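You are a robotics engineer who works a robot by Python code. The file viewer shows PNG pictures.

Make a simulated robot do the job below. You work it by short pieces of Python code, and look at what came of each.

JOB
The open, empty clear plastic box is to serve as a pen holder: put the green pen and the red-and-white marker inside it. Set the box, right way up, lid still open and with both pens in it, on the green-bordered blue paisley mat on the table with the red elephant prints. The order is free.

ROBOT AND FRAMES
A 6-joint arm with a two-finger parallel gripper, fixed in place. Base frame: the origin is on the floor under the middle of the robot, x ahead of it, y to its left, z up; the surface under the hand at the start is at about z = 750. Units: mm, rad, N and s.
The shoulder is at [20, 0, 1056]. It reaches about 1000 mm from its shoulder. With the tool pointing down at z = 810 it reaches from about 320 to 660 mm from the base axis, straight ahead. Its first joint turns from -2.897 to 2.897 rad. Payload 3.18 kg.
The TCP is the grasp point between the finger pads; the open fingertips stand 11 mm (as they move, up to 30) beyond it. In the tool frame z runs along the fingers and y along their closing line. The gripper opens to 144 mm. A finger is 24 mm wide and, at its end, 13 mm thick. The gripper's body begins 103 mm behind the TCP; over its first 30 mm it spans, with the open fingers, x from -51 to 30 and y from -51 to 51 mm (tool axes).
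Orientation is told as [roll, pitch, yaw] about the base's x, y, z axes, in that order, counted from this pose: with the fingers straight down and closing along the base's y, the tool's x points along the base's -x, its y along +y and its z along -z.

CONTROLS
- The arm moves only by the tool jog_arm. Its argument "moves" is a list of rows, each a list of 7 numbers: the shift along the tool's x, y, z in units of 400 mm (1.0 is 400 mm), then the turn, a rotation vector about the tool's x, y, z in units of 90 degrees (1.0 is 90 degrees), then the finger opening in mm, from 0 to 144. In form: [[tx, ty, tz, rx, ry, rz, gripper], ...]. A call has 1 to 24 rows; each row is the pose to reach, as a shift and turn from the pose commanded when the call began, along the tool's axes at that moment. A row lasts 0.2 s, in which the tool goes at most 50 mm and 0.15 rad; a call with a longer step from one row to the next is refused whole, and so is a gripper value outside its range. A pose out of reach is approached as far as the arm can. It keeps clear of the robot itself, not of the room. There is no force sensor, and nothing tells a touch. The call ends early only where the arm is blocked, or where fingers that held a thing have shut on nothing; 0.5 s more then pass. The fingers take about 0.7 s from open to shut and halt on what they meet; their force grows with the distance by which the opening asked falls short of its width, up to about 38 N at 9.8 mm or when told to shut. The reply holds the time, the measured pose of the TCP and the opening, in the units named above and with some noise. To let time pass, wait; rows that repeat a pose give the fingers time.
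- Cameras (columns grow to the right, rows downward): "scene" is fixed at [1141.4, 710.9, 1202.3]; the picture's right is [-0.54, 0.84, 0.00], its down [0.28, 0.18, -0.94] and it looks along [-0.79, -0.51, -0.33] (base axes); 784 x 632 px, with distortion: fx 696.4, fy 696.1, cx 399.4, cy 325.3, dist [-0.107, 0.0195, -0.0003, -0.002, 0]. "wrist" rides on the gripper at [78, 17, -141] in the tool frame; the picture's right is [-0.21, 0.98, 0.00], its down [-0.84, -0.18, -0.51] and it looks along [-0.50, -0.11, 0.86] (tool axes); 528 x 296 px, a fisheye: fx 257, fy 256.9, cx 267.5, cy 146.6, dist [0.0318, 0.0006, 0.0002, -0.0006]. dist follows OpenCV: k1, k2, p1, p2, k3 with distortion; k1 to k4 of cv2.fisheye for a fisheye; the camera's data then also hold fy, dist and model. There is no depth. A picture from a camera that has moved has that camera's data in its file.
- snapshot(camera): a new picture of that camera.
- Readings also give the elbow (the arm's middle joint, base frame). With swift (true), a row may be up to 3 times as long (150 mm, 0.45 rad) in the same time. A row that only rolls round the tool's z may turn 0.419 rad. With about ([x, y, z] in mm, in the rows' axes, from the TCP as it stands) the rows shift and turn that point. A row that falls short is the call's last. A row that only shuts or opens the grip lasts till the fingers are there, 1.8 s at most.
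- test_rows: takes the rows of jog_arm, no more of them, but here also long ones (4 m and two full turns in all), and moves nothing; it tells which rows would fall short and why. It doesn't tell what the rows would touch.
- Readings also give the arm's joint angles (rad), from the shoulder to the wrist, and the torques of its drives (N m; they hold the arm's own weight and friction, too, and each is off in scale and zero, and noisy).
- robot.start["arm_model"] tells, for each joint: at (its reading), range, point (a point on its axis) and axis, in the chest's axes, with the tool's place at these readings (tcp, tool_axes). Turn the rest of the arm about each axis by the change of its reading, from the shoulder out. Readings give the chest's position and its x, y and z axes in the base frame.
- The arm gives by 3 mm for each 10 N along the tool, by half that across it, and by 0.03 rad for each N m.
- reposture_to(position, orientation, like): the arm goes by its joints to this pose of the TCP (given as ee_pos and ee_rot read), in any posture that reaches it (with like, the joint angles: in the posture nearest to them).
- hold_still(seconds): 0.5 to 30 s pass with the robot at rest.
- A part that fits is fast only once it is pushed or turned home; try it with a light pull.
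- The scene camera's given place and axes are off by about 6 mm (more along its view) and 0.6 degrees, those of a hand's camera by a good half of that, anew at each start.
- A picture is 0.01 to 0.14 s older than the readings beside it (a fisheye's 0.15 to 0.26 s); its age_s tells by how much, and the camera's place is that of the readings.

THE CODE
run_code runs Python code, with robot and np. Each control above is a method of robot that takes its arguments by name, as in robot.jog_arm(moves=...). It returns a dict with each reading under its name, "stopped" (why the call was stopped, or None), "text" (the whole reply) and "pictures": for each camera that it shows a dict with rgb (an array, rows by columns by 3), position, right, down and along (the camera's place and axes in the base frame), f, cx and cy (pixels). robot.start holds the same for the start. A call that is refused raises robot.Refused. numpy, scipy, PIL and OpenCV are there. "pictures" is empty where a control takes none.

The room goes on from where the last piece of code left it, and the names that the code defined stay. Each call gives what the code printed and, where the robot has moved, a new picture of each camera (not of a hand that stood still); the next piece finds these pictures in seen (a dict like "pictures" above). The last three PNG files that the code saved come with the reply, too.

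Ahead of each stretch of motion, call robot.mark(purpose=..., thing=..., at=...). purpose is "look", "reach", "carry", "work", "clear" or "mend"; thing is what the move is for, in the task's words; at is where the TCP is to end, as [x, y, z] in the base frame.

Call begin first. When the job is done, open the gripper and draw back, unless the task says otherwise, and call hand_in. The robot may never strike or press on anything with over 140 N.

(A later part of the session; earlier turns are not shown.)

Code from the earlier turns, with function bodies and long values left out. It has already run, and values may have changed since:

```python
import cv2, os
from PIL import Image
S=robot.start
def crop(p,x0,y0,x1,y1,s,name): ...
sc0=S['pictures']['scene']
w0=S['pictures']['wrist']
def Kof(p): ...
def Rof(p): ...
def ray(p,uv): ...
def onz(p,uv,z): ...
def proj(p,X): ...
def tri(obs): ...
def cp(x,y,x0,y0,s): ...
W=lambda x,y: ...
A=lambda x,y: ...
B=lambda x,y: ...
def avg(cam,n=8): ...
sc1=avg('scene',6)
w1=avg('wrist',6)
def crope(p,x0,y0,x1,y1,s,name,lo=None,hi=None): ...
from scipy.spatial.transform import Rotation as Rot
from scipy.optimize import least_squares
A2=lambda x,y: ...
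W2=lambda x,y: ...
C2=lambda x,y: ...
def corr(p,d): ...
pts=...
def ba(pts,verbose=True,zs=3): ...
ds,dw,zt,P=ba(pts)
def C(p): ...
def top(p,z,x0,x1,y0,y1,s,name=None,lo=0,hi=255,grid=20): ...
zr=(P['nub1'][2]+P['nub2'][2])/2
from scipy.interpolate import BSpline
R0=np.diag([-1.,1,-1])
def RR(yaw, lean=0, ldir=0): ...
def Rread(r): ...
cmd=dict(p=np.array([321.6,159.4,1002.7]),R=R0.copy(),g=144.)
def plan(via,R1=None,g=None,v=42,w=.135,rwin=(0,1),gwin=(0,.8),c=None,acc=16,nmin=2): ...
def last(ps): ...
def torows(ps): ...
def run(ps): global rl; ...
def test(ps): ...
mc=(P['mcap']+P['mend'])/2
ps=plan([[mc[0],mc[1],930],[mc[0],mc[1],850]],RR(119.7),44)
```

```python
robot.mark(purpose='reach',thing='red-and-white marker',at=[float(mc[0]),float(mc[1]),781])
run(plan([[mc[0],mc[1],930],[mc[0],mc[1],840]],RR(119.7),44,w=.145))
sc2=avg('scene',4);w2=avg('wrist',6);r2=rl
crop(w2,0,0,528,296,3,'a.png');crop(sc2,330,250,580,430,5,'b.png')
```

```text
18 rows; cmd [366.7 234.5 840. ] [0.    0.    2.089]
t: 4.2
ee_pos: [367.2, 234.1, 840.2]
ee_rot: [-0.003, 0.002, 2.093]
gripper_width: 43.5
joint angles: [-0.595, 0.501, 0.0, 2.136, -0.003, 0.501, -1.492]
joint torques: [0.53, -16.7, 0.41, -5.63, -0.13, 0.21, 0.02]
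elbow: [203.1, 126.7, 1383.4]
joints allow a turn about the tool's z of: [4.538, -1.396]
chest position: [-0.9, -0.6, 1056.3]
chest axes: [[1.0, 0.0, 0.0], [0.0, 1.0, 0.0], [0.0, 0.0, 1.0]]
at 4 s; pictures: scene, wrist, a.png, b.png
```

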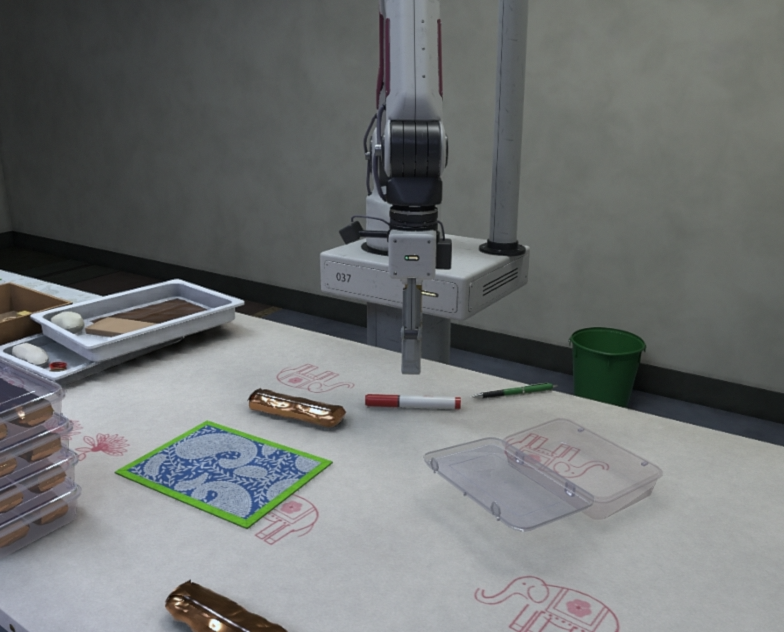

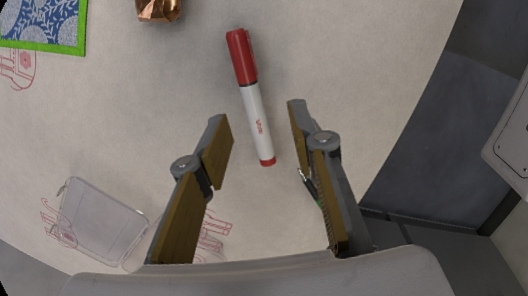

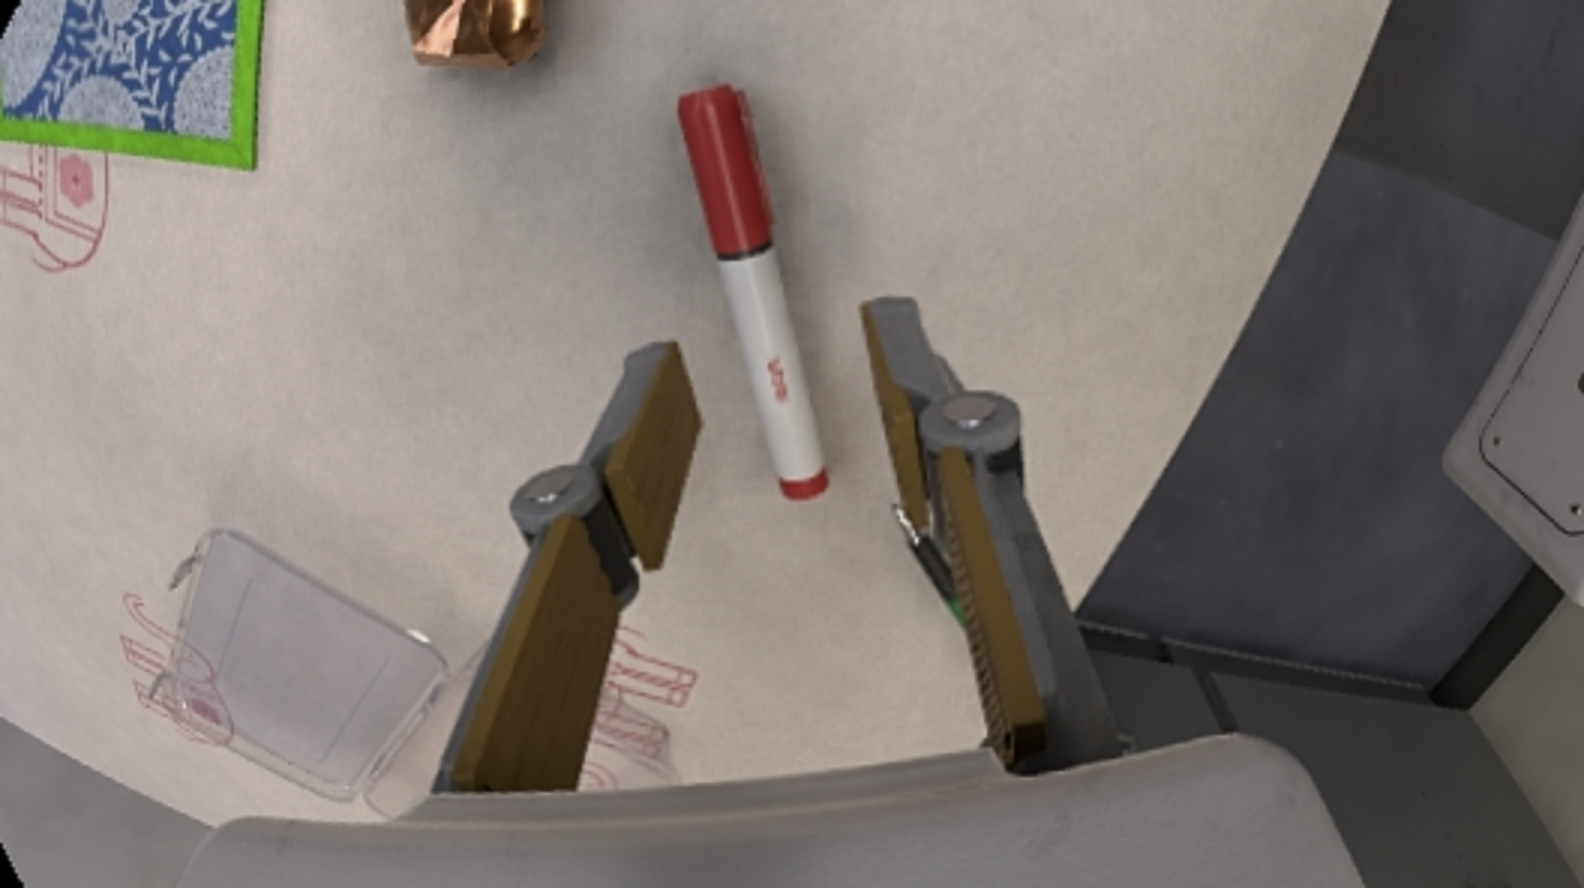

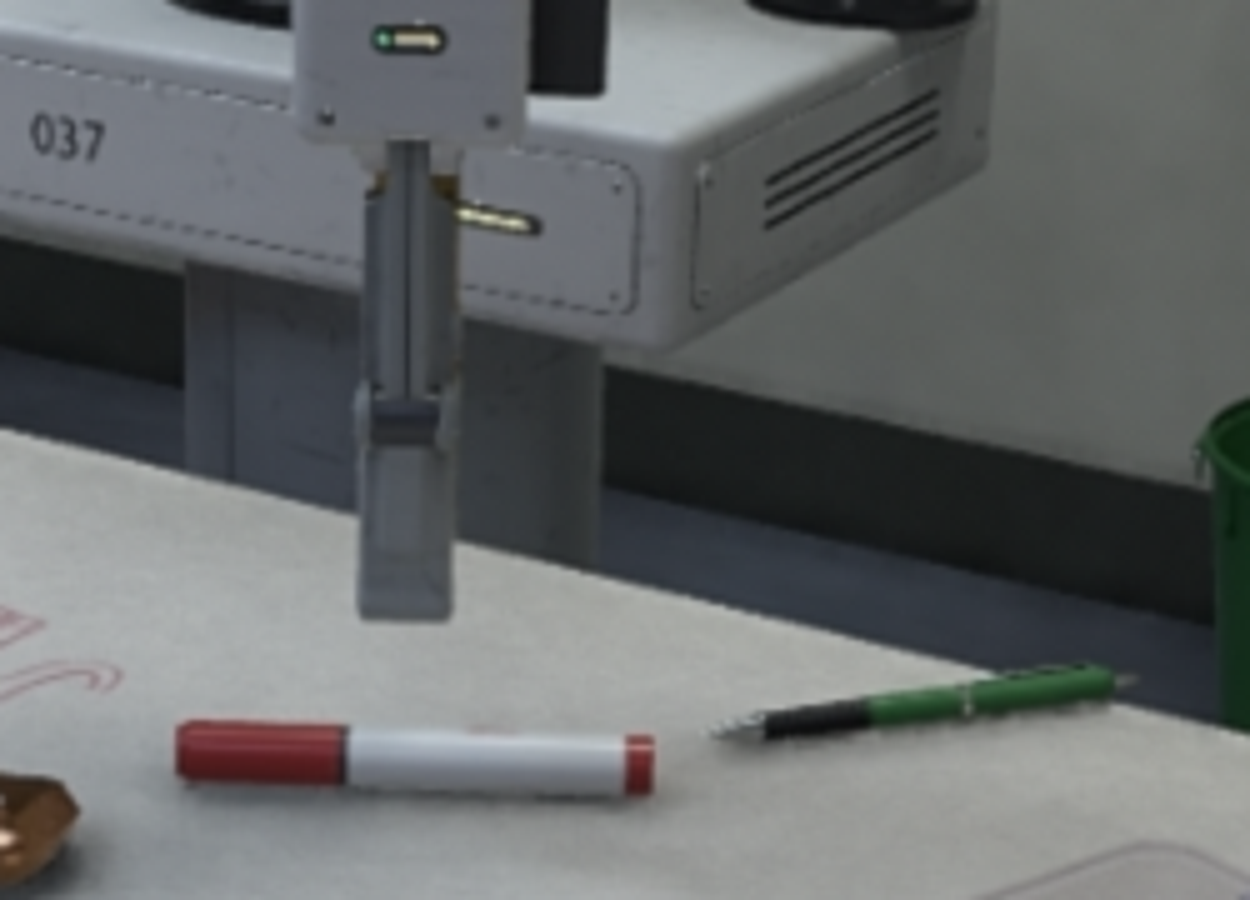

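```python
pts['mat2'][1].append((w2,W(253,169)))
pts['fl2'][1].append((w2,W(76,180)))
pts['mcap'][1].append((w2,W(706,93)))
pts['mend'][1].append((w2,W(806,489)))
pts['ptip'][1].append((w2,W(892,503)))
pts['pgrip'][1].append((w2,W(957,603)))
pts['leg3'][1].append((w2,W(696,671)))
ds,dw,zt,P=ba(pts,zs=6)
def toolray(p,r,uv):
    q=C(p);R=Rread(r);return R.T@(q['position']-r['ee_pos']),R.T@ray(q,uv)
for p,r,uv,x in [(w2,r2,W(677,342),12),(w2,r2,W(703,424),-12),(w2,r2,W(862,303),12),(w1,S,W(467,419),12),(w1,S,W(503,497),-12),(w1,S,W(1097,294),12),(w1,S,W(1099,390),-12)]:
    o,d=toolray(p,r,uv);y=np.sign((o+d*170)[1])*r['gripper_width']/2
    print(o+d*(x-o[0])/d[0],o+d*(y-o[1])/d[1])
o,d=toolray(sc2,r2,cp(406,621,330,250,5));print(o,d,[o+d*(y-o[1])/d[1] for y in(-33,-22)])
print(onz(C(w2),[W(721,262),W(775,251),W(779,480),W(825,468)],758))
```

```text
ds [-0.49   4.285  8.22  -0.004  0.003 -0.006] dw [ 7.697  1.245 -0.687  0.001  0.001 -0.001] z 751.0395105314465 rms 0.7184680998998377
mat1 [565.6  30.9 753.1] [[0.2, 0.2], [-0.3, 0.3]]
mat2 [555.5 240.  753.2] [[-0.1, 0.1], [-0.0, 0.2], [0.2, 0.1]]
mat3 [711.6 247.8 753.2] [[-0.1, 0.0], [0.1, -0.3]]
mat4 [722.3  39.  753. ] [[0.0, -0.0], [-0.0, 0.1]]
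fl1 [391.8  39.9 751. ] [[-0.0, -0.1], [0.1, -0.0]]
fl2 [655.1 259.9 751.1] [[0.3, 0.2], [0.1, -0.5], [-0.3, -0.5]]
fl3 [412.3 442.4 751.1] [[-0.5, 0.3], [0.6, -0.5]]
eye3 [417.  495.7 751. ] [[-0.1, -0.1], [0.4, 0.1]]
leg3 [351.7 412.7 751. ] [[0.9, -0.2], [-0.7, 0.3], [-0.0, -0.2]]
leg2 [716.6 286.6 751. ] [[-0.1, -0.1], [0.4, -0.1]]
leg1 [331.6  13.2 751. ] [[0.9, -0.3], [-0.3, 1.0]]
nub1 [354.3 481.3 777.2] [[-0.0, 0.0], [0.1, -0.0]]
nub2 [394.6 573.1 777. ] [[-0.0, 0.0], [0.0, -0.0]]
h1 [464.5 445.  779.3] [[0.1, -0.0], [-0.2, 0.1]]
h2 [497.2 518.7 779.4] [[0.2, -0.1], [-0.5, 0.1]]
mcap [404.3 182.  760. ] [[-0.1, 0.1], [-0.2, 0.4], [0.2, 0.2]]
mend [337.  299.7 759.6] [[-0.1, 0.0], [0.1, 0.1], [0.1, -0.0]]
ptip [304.3 299.5 755.7] [[-1.1, 0.5], [-0.0, -0.0], [0.2, 0.8]]
pgrip [263.9 333.6 757.5] [[-0.1, -0.6], [0.7, -1.7], [-0.6, -1.2]]
[ 12.    -20.022  25.453] [  9.532 -21.75   31.967]
[-12.    -20.487  27.429] [-14.457 -21.75   32.196]
[12.    24.768 26.193] [ 1447.874    21.75  -3779.817]
[ 12.    -75.44   13.789] [ 14.417 -71.85    8.095]
[-12.    -75.98   14.572] [ -8.234 -71.85    8.024]
[12.    75.863 14.171] [17.049 71.85   2.248]
[-12.     75.197  13.433] [-6.193 71.85   3.41 ]
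[ -25.575 -903.613 -352.663] [0.025 0.917 0.399] [array([ -1.709, -33.   ,  26.241]), array([ -1.408, -22.   ,  31.028])]
[[386.62  230.026 758.   ]
 [371.96  221.829 758.   ]
 [346.894 300.047 758.   ]
 [333.183 290.392 758.   ]]
at 4 s; pictures: none, as the robot has not moved
```

```python
crop(w2,190,85,350,205,9,'a.png');crop(sc1,310,130,460,250,9,'b.png');crop(w1,110,80,420,200,5,'c.png')
for i in range(4):
    r=robot.snapshot(camera='wrist');print(r.get('ee_pos'),r.get('ee_rot'),r.get('gripper_width'),r['pictures']['wrist']['position'],r['pictures']['wrist']['along'])
print(Rread(r2).T@(w2['position']-r2['ee_pos']),Rread(r2).T@Rof(w2))
print(Rread(S).T@(w0['position']-S['ee_pos']),Rread(S).T@Rof(w0))
print(Rread(S).T@(w1['position']-S['ee_pos']),Rread(S).T@Rof(w1))
```

```text
None None None [390.7 157.8 982. ] [-0.151  0.484 -0.862]
None None None [390.7 157.8 982. ] [-0.151  0.484 -0.862]
None None None [390.7 157.8 982. ] [-0.151  0.484 -0.862]
None None None [390.7 157.8 982. ] [-0.151  0.484 -0.862]
[  78.136   17.265 -141.696] [[-0.212 -0.842 -0.497]
 [ 0.977 -0.182 -0.108]
 [ 0.001 -0.508  0.861]]
[  80.684   15.739 -141.316] [[-0.21  -0.843 -0.495]
 [ 0.978 -0.181 -0.107]
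 [ 0.    -0.507  0.862]]
[  80.684   15.739 -141.316] [[-0.21  -0.843 -0.495]
 [ 0.978 -0.181 -0.107]
 [ 0.    -0.507  0.862]]
at 4 s; pictures: a.png, b.png, c.png
```

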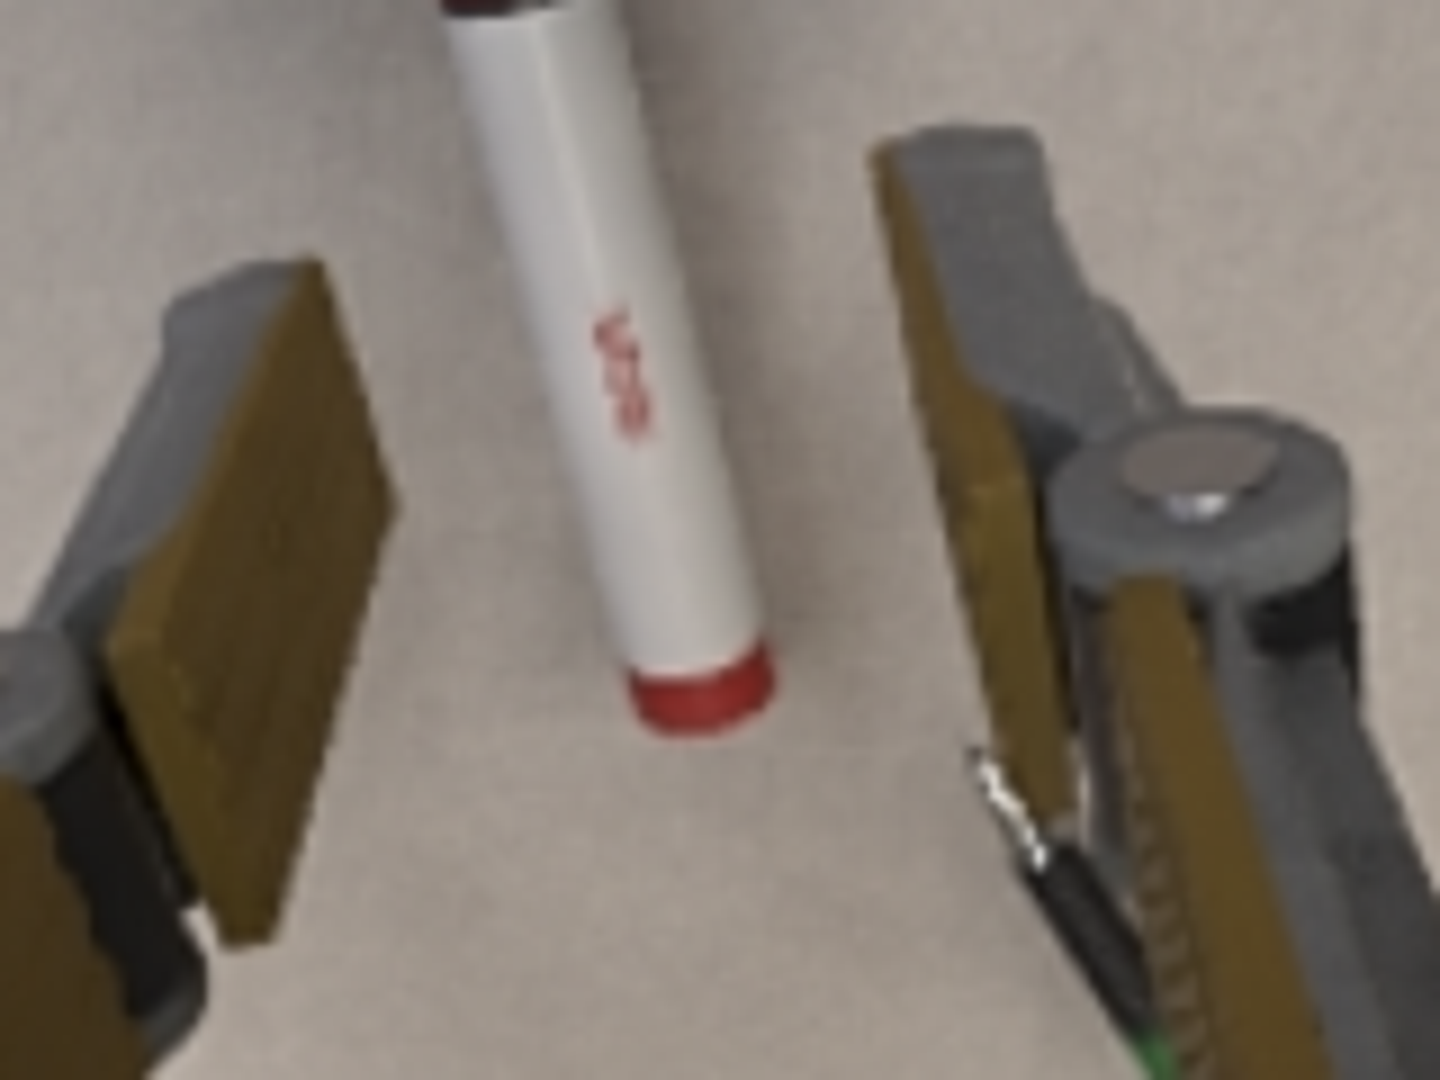

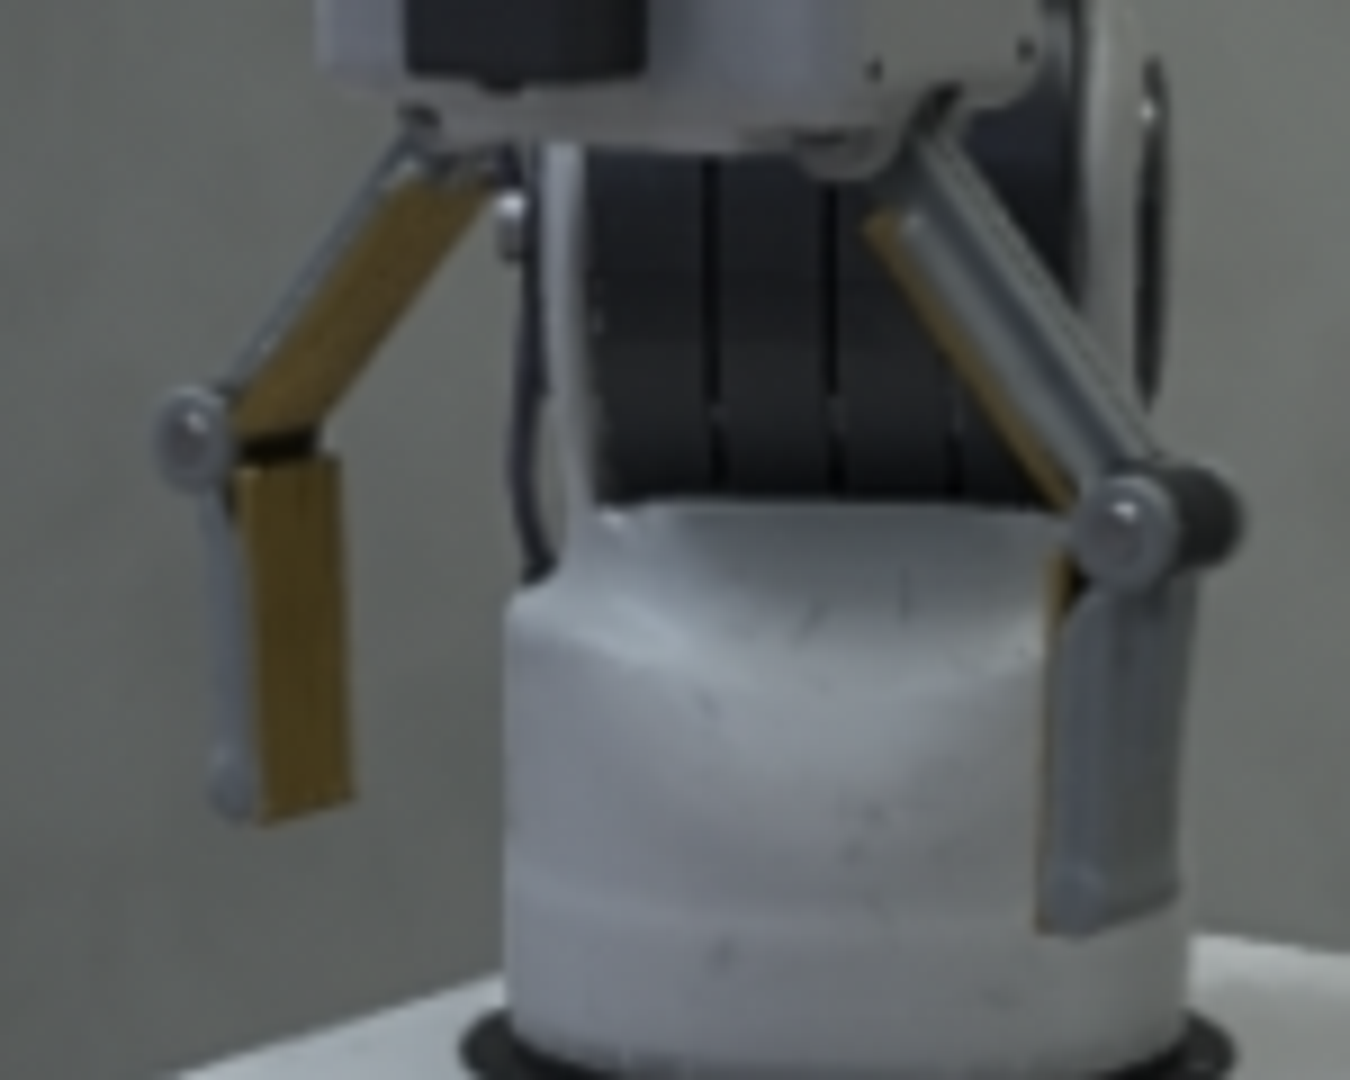

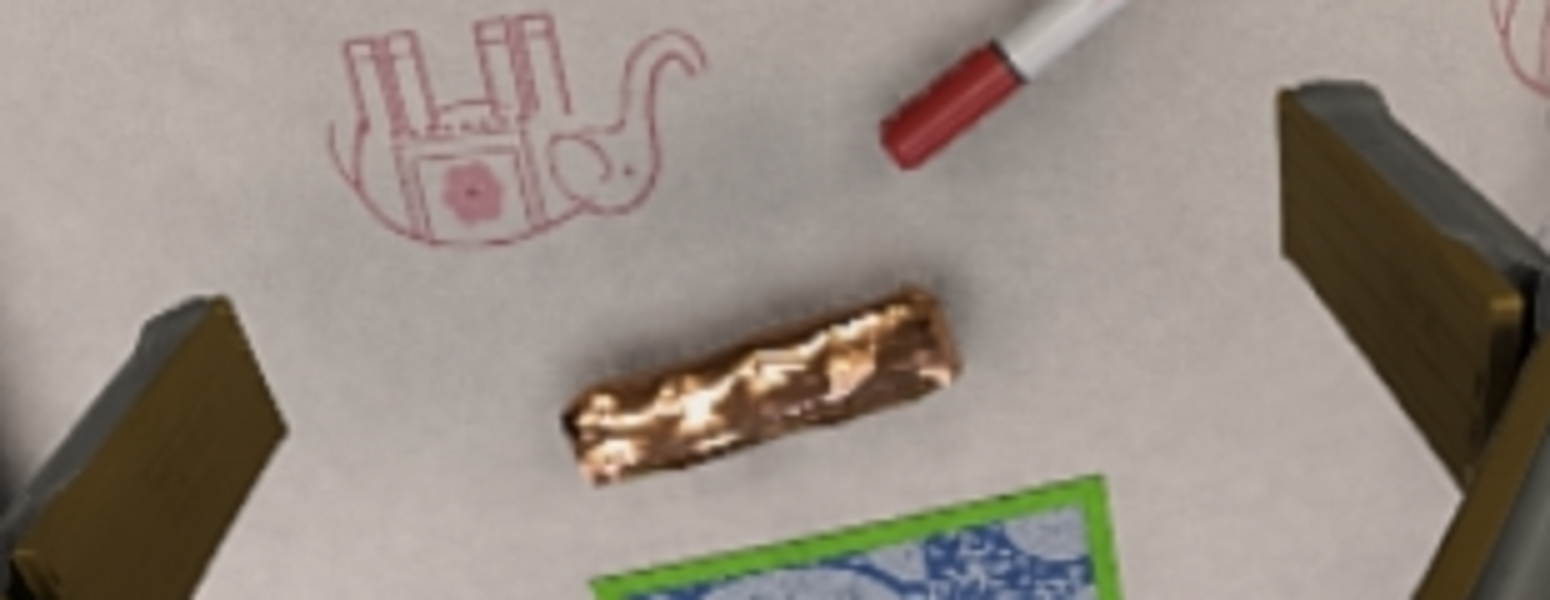

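```python
Rm=Rread(r2).T@Rof(w2);Rm=Rot.from_matrix((Rm+Rread(S).T@Rof(w0))/2).as_matrix();tm=np.array([78,17,-141.])
st={1:S,2:r2};w1['st']=1;w2['st']=2;sc1['st']=1;sc2['st']=2
F2=lambda x,y:cp(x,y,190,85,9);F1=lambda x,y:cp(x,y,110,80,5);FS=lambda x,y:cp(x,y,310,130,9)
# finger obs: pic,uv,sign x,sign y, extra y
fobs=[(w2,F2(318,254),1,-1,0),(w2,F2(402,505),-1,-1,0),(w2,F2(866,146),1,1,0),(w1,F1(227,296),1,-1,0),(w1,F1(289,430),-1,-1,0),(w1,F1(1277,90),1,1,0),(w1,F1(1281,251),-1,1,0),
 (sc1,FS(262,828),-1,-1,0),(sc1,FS(356,800),1,-1,0),(sc1,FS(1036,932),-1,1,0),(sc2,cp(406,621,330,250,5),0,-1,7)]
def ba2(verbose=True):
    global ds,dw,zt,P,TP,fp
    names=list(pts);X0=np.array([tri(pts[n][1])[0] for n in names]);ks=list(st);ns=len(ks)
    def unpack(v):
        T={k:(np.array(st[k]['ee_pos'])+v[18+6*i:21+6*i],Rot.from_rotvec(v[21+6*i:24+6*i]).as_matrix()@Rread(st[k])) for i,k in enumerate(ks)}
        cams={'s':corr(sc1,v[:6])}
        for k,(t,R) in T.items():
            q=dict(w1);q['position']=t+R@tm;q['right'],q['down'],q['along']=(R@Rm).T;cams[k]=corr(q,v[6:12])
        return T,cams,v[18+6*ns:].reshape(-1,3)
    def res(v,pr=False):
        T,cams,X=unpack(v);z=v[12];hw,e0,e1,s0,s1=v[13:18]
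        cam=lambda p:cams[p['st']] if p['model']=='fisheye' else cams['s']
        r=list(v[:6]/np.array([4,4,7,.007,.007,.007]))+list(v[6:12]/np.array([3,3,4,.005,.005,.005]))+[(z-750)/5,(hw-11.5)/.7,(e0-11)/.7,(e1-29)/1.5,s0/2,s1/1]
        r+=list(v[18:18+6*ns]/np.tile([.6,.6,.6,.002,.002,.002],ns))
        for n,x in zip(names,X):
            h,obs=pts[n]
            if h is not None:r.append((x[2]-z-h)/(.2 if h==0 else .8))
            e=[(proj(cam(p),x)[0]-uv) for p,uv in obs];r+=list(np.ravel(e)/.6)
            if pr:print(n,x.round(1),np.round(e,1).tolist())
        for p,uv,sx,sy,ey in fobs:
            g=st[p['st']]['gripper_width'];t,R=T[p['st']]
            x=t+R@np.array([sx*hw,sy*(g/2+ey+(s0 if g>100 else s1)),e0 if g>100 else e1])
            e=proj(cam(p),x)[0]-uv;r+=list(e/.6)
            if pr:print('f',e.round(1),end='')
        return np.array(r)
    a=[1,1,1,.002,.002,.002]
    s=least_squares(res,np.r_[np.zeros(12),750,12,11,29,0,0,np.zeros(6*ns),X0.ravel()],loss='soft_l1',f_scale=1.5,x_scale=np.r_[a*2,np.ones(6),a*ns,np.ones(X0.size)],max_nfev=40)
    v=s.x;TP,cams,X=unpack(v);ds,dw,zt,fp=v[:6],v[6:12],v[12],v[13:18];P=dict(zip(names,X))
    if verbose: res(v,True)
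    print('\nds',ds,'dw',dw,'z',zt,'fp',fp,'sd z',np.sqrt(np.linalg.inv(s.jac.T@s.jac)[12,12]));print(v[18:18+6*ns].reshape(-1,6))
def pose(k): return TP[k] if k in TP else (np.array(st[k]['ee_pos']),Rread(st[k]))
def C(p):
    if p['model']!='fisheye': return corr(p,ds)
    t,R=pose(p['st']);q=dict(p);q['position']=t+R@tm;q['right'],q['down'],q['along']=(R@Rm).T
    return corr(q,dw)
ba2()
e=onz(C(w2),[W(721,262),W(775,251),F2(625,672),F2(765,635)],zt+8.5);print(e,(e[0]+e[1])/2,(e[2]+e[3])/2,(P['mcap']+P['mend'])/2)
```

```text
mat1 [567.4  31.2 751.6] [[0.1, 0.2], [-0.2, 0.2]]
mat2 [556.8 240.1 751.6] [[-0.1, 0.1], [0.1, 0.1], [0.1, -0.0]]
mat3 [712.4 248.  751.6] [[-0.1, 0.0], [0.1, -0.3]]
mat4 [723.5  39.6 751.4] [[0.0, 0.0], [-0.0, 0.1]]
fl1 [394.   39.8 749.5] [[-0.2, -0.1], [0.2, -0.1]]
fl2 [656.2 260.  749.5] [[0.3, 0.4], [0.2, -0.5], [-0.2, -0.6]]
fl3 [413.7 441.7 749.5] [[-0.5, 0.4], [0.5, -0.5]]
eye3 [418.2 494.9 749.5] [[-0.1, -0.1], [0.3, 0.1]]
leg3 [353.4 411.6 749.5] [[0.7, -0.2], [-1.0, 0.5], [-0.0, 0.1]]
leg2 [717.3 286.6 749.5] [[-0.2, -0.1], [0.4, -0.1]]
leg1 [333.8  12.7 749.4] [[0.7, -0.5], [-0.2, 0.9]]
nub1 [355.8 480.5 775.6] [[0.0, -0.0], [-0.0, 0.0]]
nub2 [395.8 572.1 775.5] [[0.0, -0.0], [-0.1, 0.0]]
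h1 [465.7 444.4 777.7] [[0.1, -0.0], [-0.2, 0.1]]
h2 [498.2 518.  777.9] [[0.2, -0.1], [-0.5, 0.2]]
mcap [406.  182.1 758.5] [[0.1, 0.0], [0.1, 0.2], [0.1, -0.0]]
mend [338.9 299.3 757.9] [[-0.0, 0.0], [0.1, 0.1], [0.1, -0.0]]
ptip [306.2 299.1 753.8] [[-1.0, 0.6], [-0.0, 0.0], [0.3, 0.8]]
pgrip [266.4 333.  756. ] [[-0.2, -0.6], [0.7, -1.3], [-0.7, -0.9]]
f [0.5 0.1]f [-0.2  0.2]f [ 0.1 -0.1]f [-0.1  0. ]f [-0.1  0.3]f [-0.4 -0.1]f [ 0.  -0.1]f [ 0.4 -0.2]f [-0.4  0.3]f [0.2 0.2]f [-0.4 -0.1]
ds [ 0.484  5.714  9.875 -0.005  0.    -0.006] dw [ 6.152  1.097  0.75   0.004  0.001 -0.003] z 749.4763658733096 fp [11.852 10.634 30.015  1.2    0.452] sd z 1.3435484937033613
[[ 0.099  0.123  0.348  0.     0.     0.002]
 [-0.077 -0.122 -0.218 -0.    -0.    -0.002]]
[[388.284 229.584 757.976]
 [373.788 221.464 757.976]
 [349.478 298.177 757.976]
 [335.777 288.452 757.976]] [381.036 225.524 757.976] [342.628 293.314 757.976] [372.465 240.668 758.228]
at 4 s; pictures: none, as the robot has not moved
```

```python
def hold(ps,g): return ps+[(ps[-1][0],ps[-1][1],g)]
def look(k,n=5):
    st[k]=rl;s=avg('scene',n);w=avg('wrist',n);s['st']=w['st']=k;return s,w
robot.mark(purpose='reach',thing='red-and-white marker',at=[372.4,240.7,782.5])
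ps=plan([[372.2,240.9,815],[372.2,240.9,782.5]],RR(119.5),v=25,acc=10)
run(hold(ps,8))
sc3,w3=look(3)
crop(w3,0,0,528,296,3,'a.png');crop(sc3,330,300,580,430,5,'b.png')
```

```text
6 rows; cmd [372.2 240.9 782.5] [0.    0.    2.086]
t: 6.4
ee_pos: [371.7, 240.1, 782.9]
ee_rot: [-0.002, 0.001, 2.083]
gripper_width: 16.8
joint angles: [-0.599, 0.644, 0.0, 2.122, -0.005, 0.374, -1.478]
joint torques: [0.33, -18.18, 0.38, -4.97, -0.06, 0.28, 0.02]
elbow: [239.4, 148.7, 1350.9]
joints allow a turn about the tool's z of: [4.538, -1.396]
chest position: [-0.9, -0.6, 1056.3]
chest axes: [[1.0, 0.0, 0.0], [0.0, 1.0, 0.0], [0.0, 0.0, 1.0]]
at 6 s; pictures: scene, wrist, a.png, b.png
```

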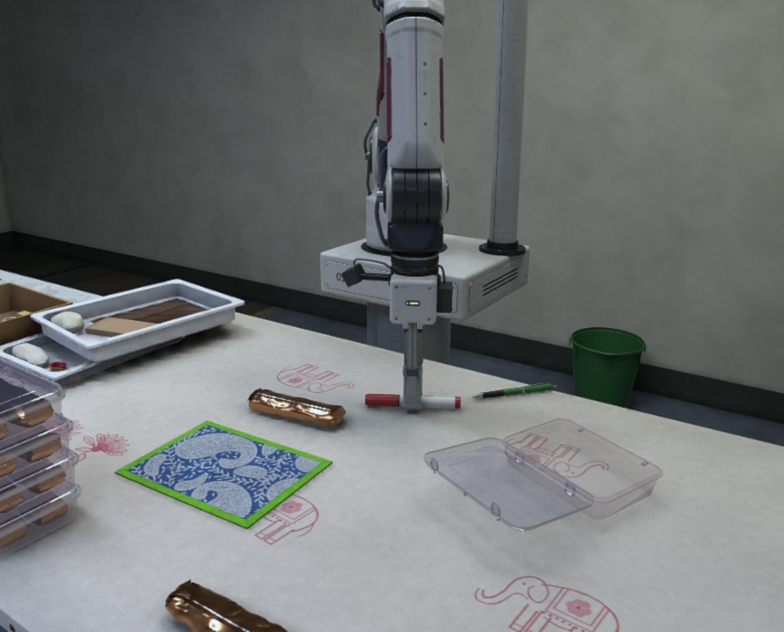

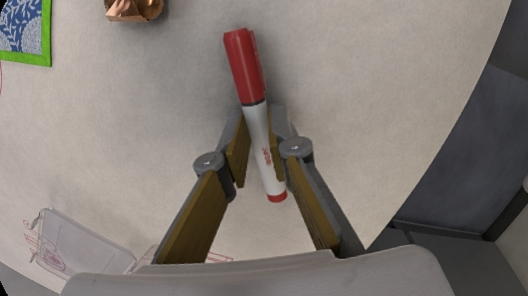

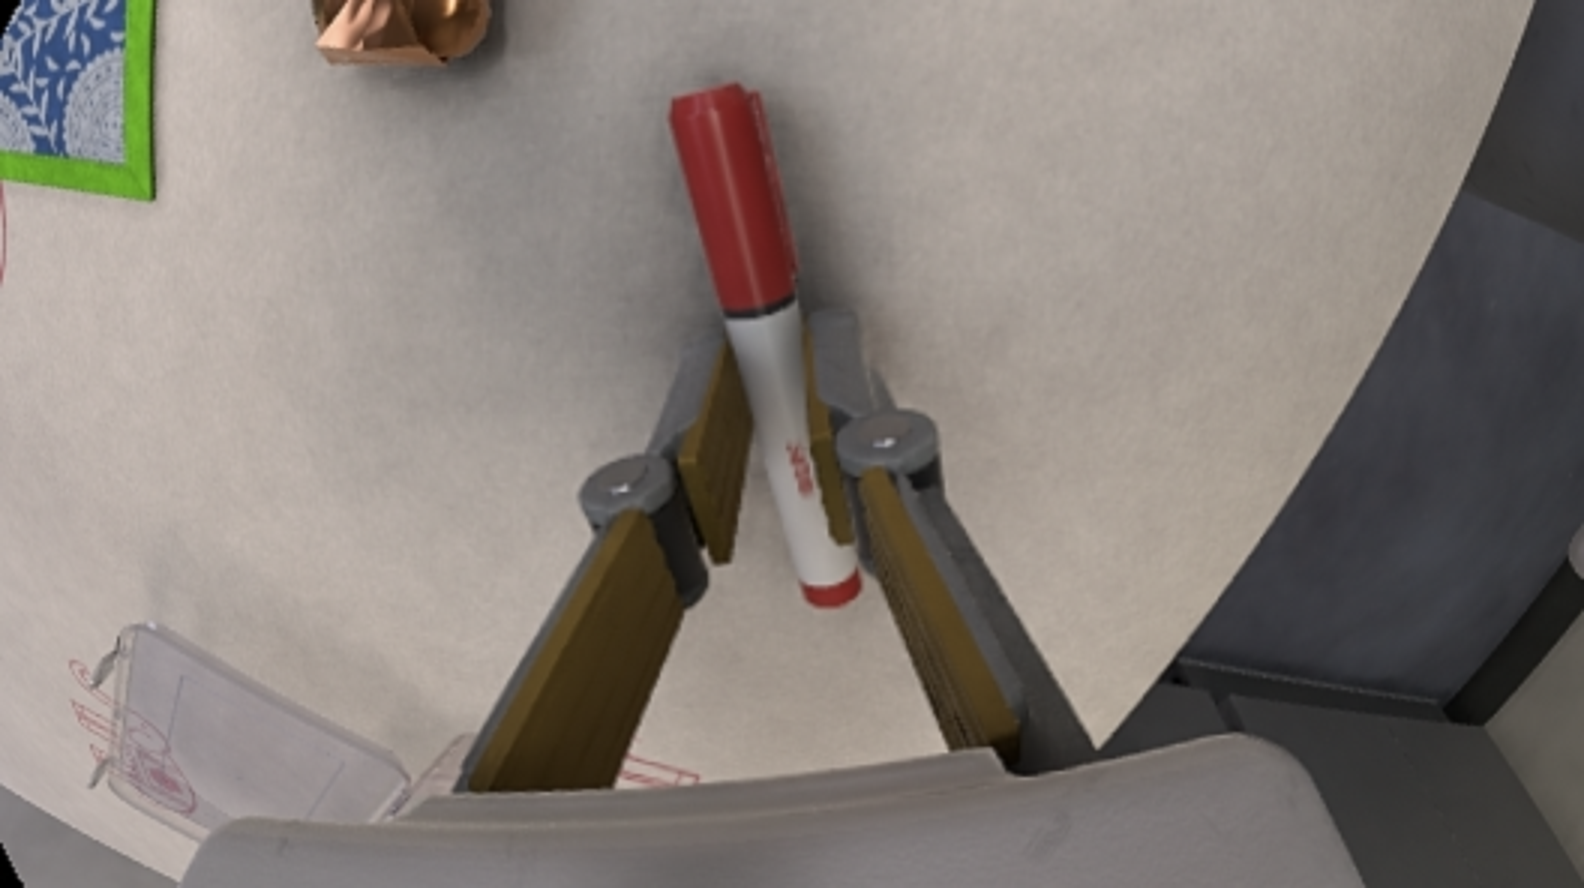

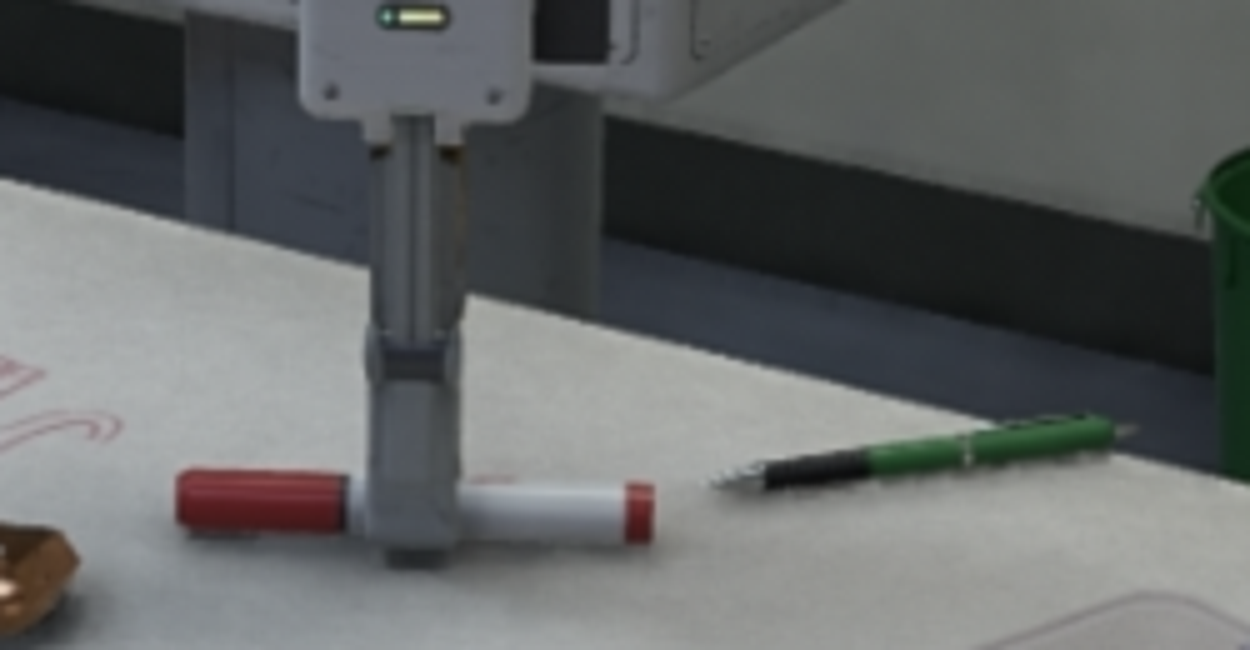

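```python
pts['mat2'][1].append((w3,W(154,200)))
ba2(False)
def rrect(cx,cy,yaw,L,Wd,r,z,n=12):
    o=[]
    for i,(sx,sy) in enumerate([(1,1),(-1,1),(-1,-1),(1,-1)]):
        for a in np.linspace(i*np.pi/2,(i+1)*np.pi/2,n): o.append([sx*(L/2-r)+r*np.cos(a),sy*(Wd/2-r)+r*np.sin(a)])
    o=np.array(o+[o[0]]);o=np.concatenate([np.linspace(a,b,max(2,int(np.linalg.norm(a-b)/2)),endpoint=False) for a,b in zip(o[:-1],o[1:])])
    c,s=np.cos(np.radians(yaw)),np.sin(np.radians(yaw))
    return np.c_[cx+o[:,0]*c-o[:,1]*s,cy+o[:,0]*s+o[:,1]*c,np.full(len(o),z)]
def sdf(X,cx,cy,yaw,L,Wd,r):
    c,s=np.cos(np.radians(yaw)),np.sin(np.radians(yaw));d=X[:,:2]-[cx,cy]
    q=np.abs(np.c_[d@[c,s],d@[-s,c]])-[L/2-r,Wd/2-r]
    return np.linalg.norm(np.maximum(q,0),axis=1)+np.minimum(q.max(1),0)-r
rim=[(sc1,[A2(*a) for a in [(575,195),(700,146),(850,90),(900,80),(950,92),(1150,200),(1300,282),(1470,370),(1515,408),(1400,484),(1300,535),(1220,573),(1160,585),(1115,577)]]),
 (w1,[W2(*a) for a in [(400,135),(600,232),(780,330),(806,380),(760,500),(700,630),(655,718),(610,747),(560,732)]])]
def fitrim(rim,x0):
    s=least_squares(lambda v:np.concatenate([sdf(onz(C(p),u,v[6]),*v[:6]) for p,u in rim]),x0);print(s.x,s.fun.round(1));return s.x
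bx=fitrim(rim,[427,507,66,175,112,15,782])
print(onz(C(sc1),[A2(*a) for a in [(590,352),(1080,676),(1130,688),(1185,676),(1440,542)]],zt))
print(sdf(onz(C(sc1),[A2(*a) for a in [(590,352),(800,495),(1080,676),(1130,688),(1185,676),(1300,612),(1440,542)]],zt),*bx[:6]))
print(onz(C(sc1),[B(793,220),B(985,193),B(1100,177),B(1278,158),B(1305,155)],zt+5.5))
```

```text
ds [ 0.417  5.906  8.856 -0.005  0.001 -0.006] dw [ 6.203  1.187  0.498  0.004  0.    -0.003] z 749.0933846828792 fp [11.867 10.626 30.058  1.305  0.489] sd z 1.285645018363899
[[ 0.065  0.064  0.332  0.     0.     0.001]
 [-0.191 -0.177 -0.416 -0.001  0.    -0.002]
 [ 0.142  0.111  0.189  0.    -0.     0.   ]]
[427.996 503.714  66.367 167.864 111.253  13.933 779.437] [-1.5 -0.1  0.5  1.3  0.9 -0.1 -1.  -0.4 -0.5  0.1  0.5  0.3 -0.4 -0.2 -0.2  0.3  0.3 -0.6 -0.1  0.3  0.   0.1  0.4]
[[440.432 420.361 749.093]
 [496.096 543.157 749.093]
 [494.887 552.128 749.093]
 [486.026 559.55  749.093]
 [417.506 588.416 749.093]]
[-10.528  -9.023  -9.05  -12.75   -9.516 -10.775 -10.057]
[[305.485 300.421 754.593]
 [265.688 333.212 754.593]
 [241.356 353.459 754.593]
 [206.092 386.971 754.593]
 [200.601 392.112 754.593]]
at 6 s; pictures: none, as the robot has not moved
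```

```python
def bframe(bx):
    a=np.radians(bx[2]);return np.array([bx[0],bx[1],0]),np.array([np.cos(a),np.sin(a),0]),np.array([np.sin(a),-np.cos(a),0])
Z=np.array([0,0,1.])
bc,bu,bn=bframe(bx);tg=bc+11*bn
ps=plan([cmd['p']*[1,1,0]+870*Z,tg-25*bu+862*Z,tg+830*Z],RR(bx[2],4,bx[2]-90),rwin=(.08,.88))
t=robot.test_rows(moves=torows(ps))['text'];print(t)
if 'every row' in t:
    robot.mark(purpose='carry',thing='red-and-white marker',at=[float(tg[0]),float(tg[1]),785])
    run(ps);sc4,w4=look(4)
    crope(w4,100,0,428,270,4.5,'a.png',50,200);crope(sc4,410,365,680,545,6,'b.png',50,200)
```

```text
every row is in reach
12 rows; cmd [438.1 499.3 830. ] [-0.07   0.     1.158]
t: 9.6
ee_pos: [439.5, 498.7, 830.2]
ee_rot: [-0.074, -0.001, 1.162]
gripper_width: 16.8
joint angles: [-0.901, 0.962, 0.0, 1.197, -0.086, 0.963, -0.213]
joint torques: [0.24, -26.13, 0.44, -8.42, -0.19, 0.25, 0.06]
elbow: [234.7, 267.9, 1249.5]
joints allow a turn about the tool's z of: [3.142, -2.793]
chest position: [-0.9, -0.6, 1056.3]
chest axes: [[1.0, 0.0, 0.0], [0.0, 1.0, 0.0], [0.0, 0.0, 1.0]]
at 10 s; pictures: scene, wrist, a.png, b.png
```

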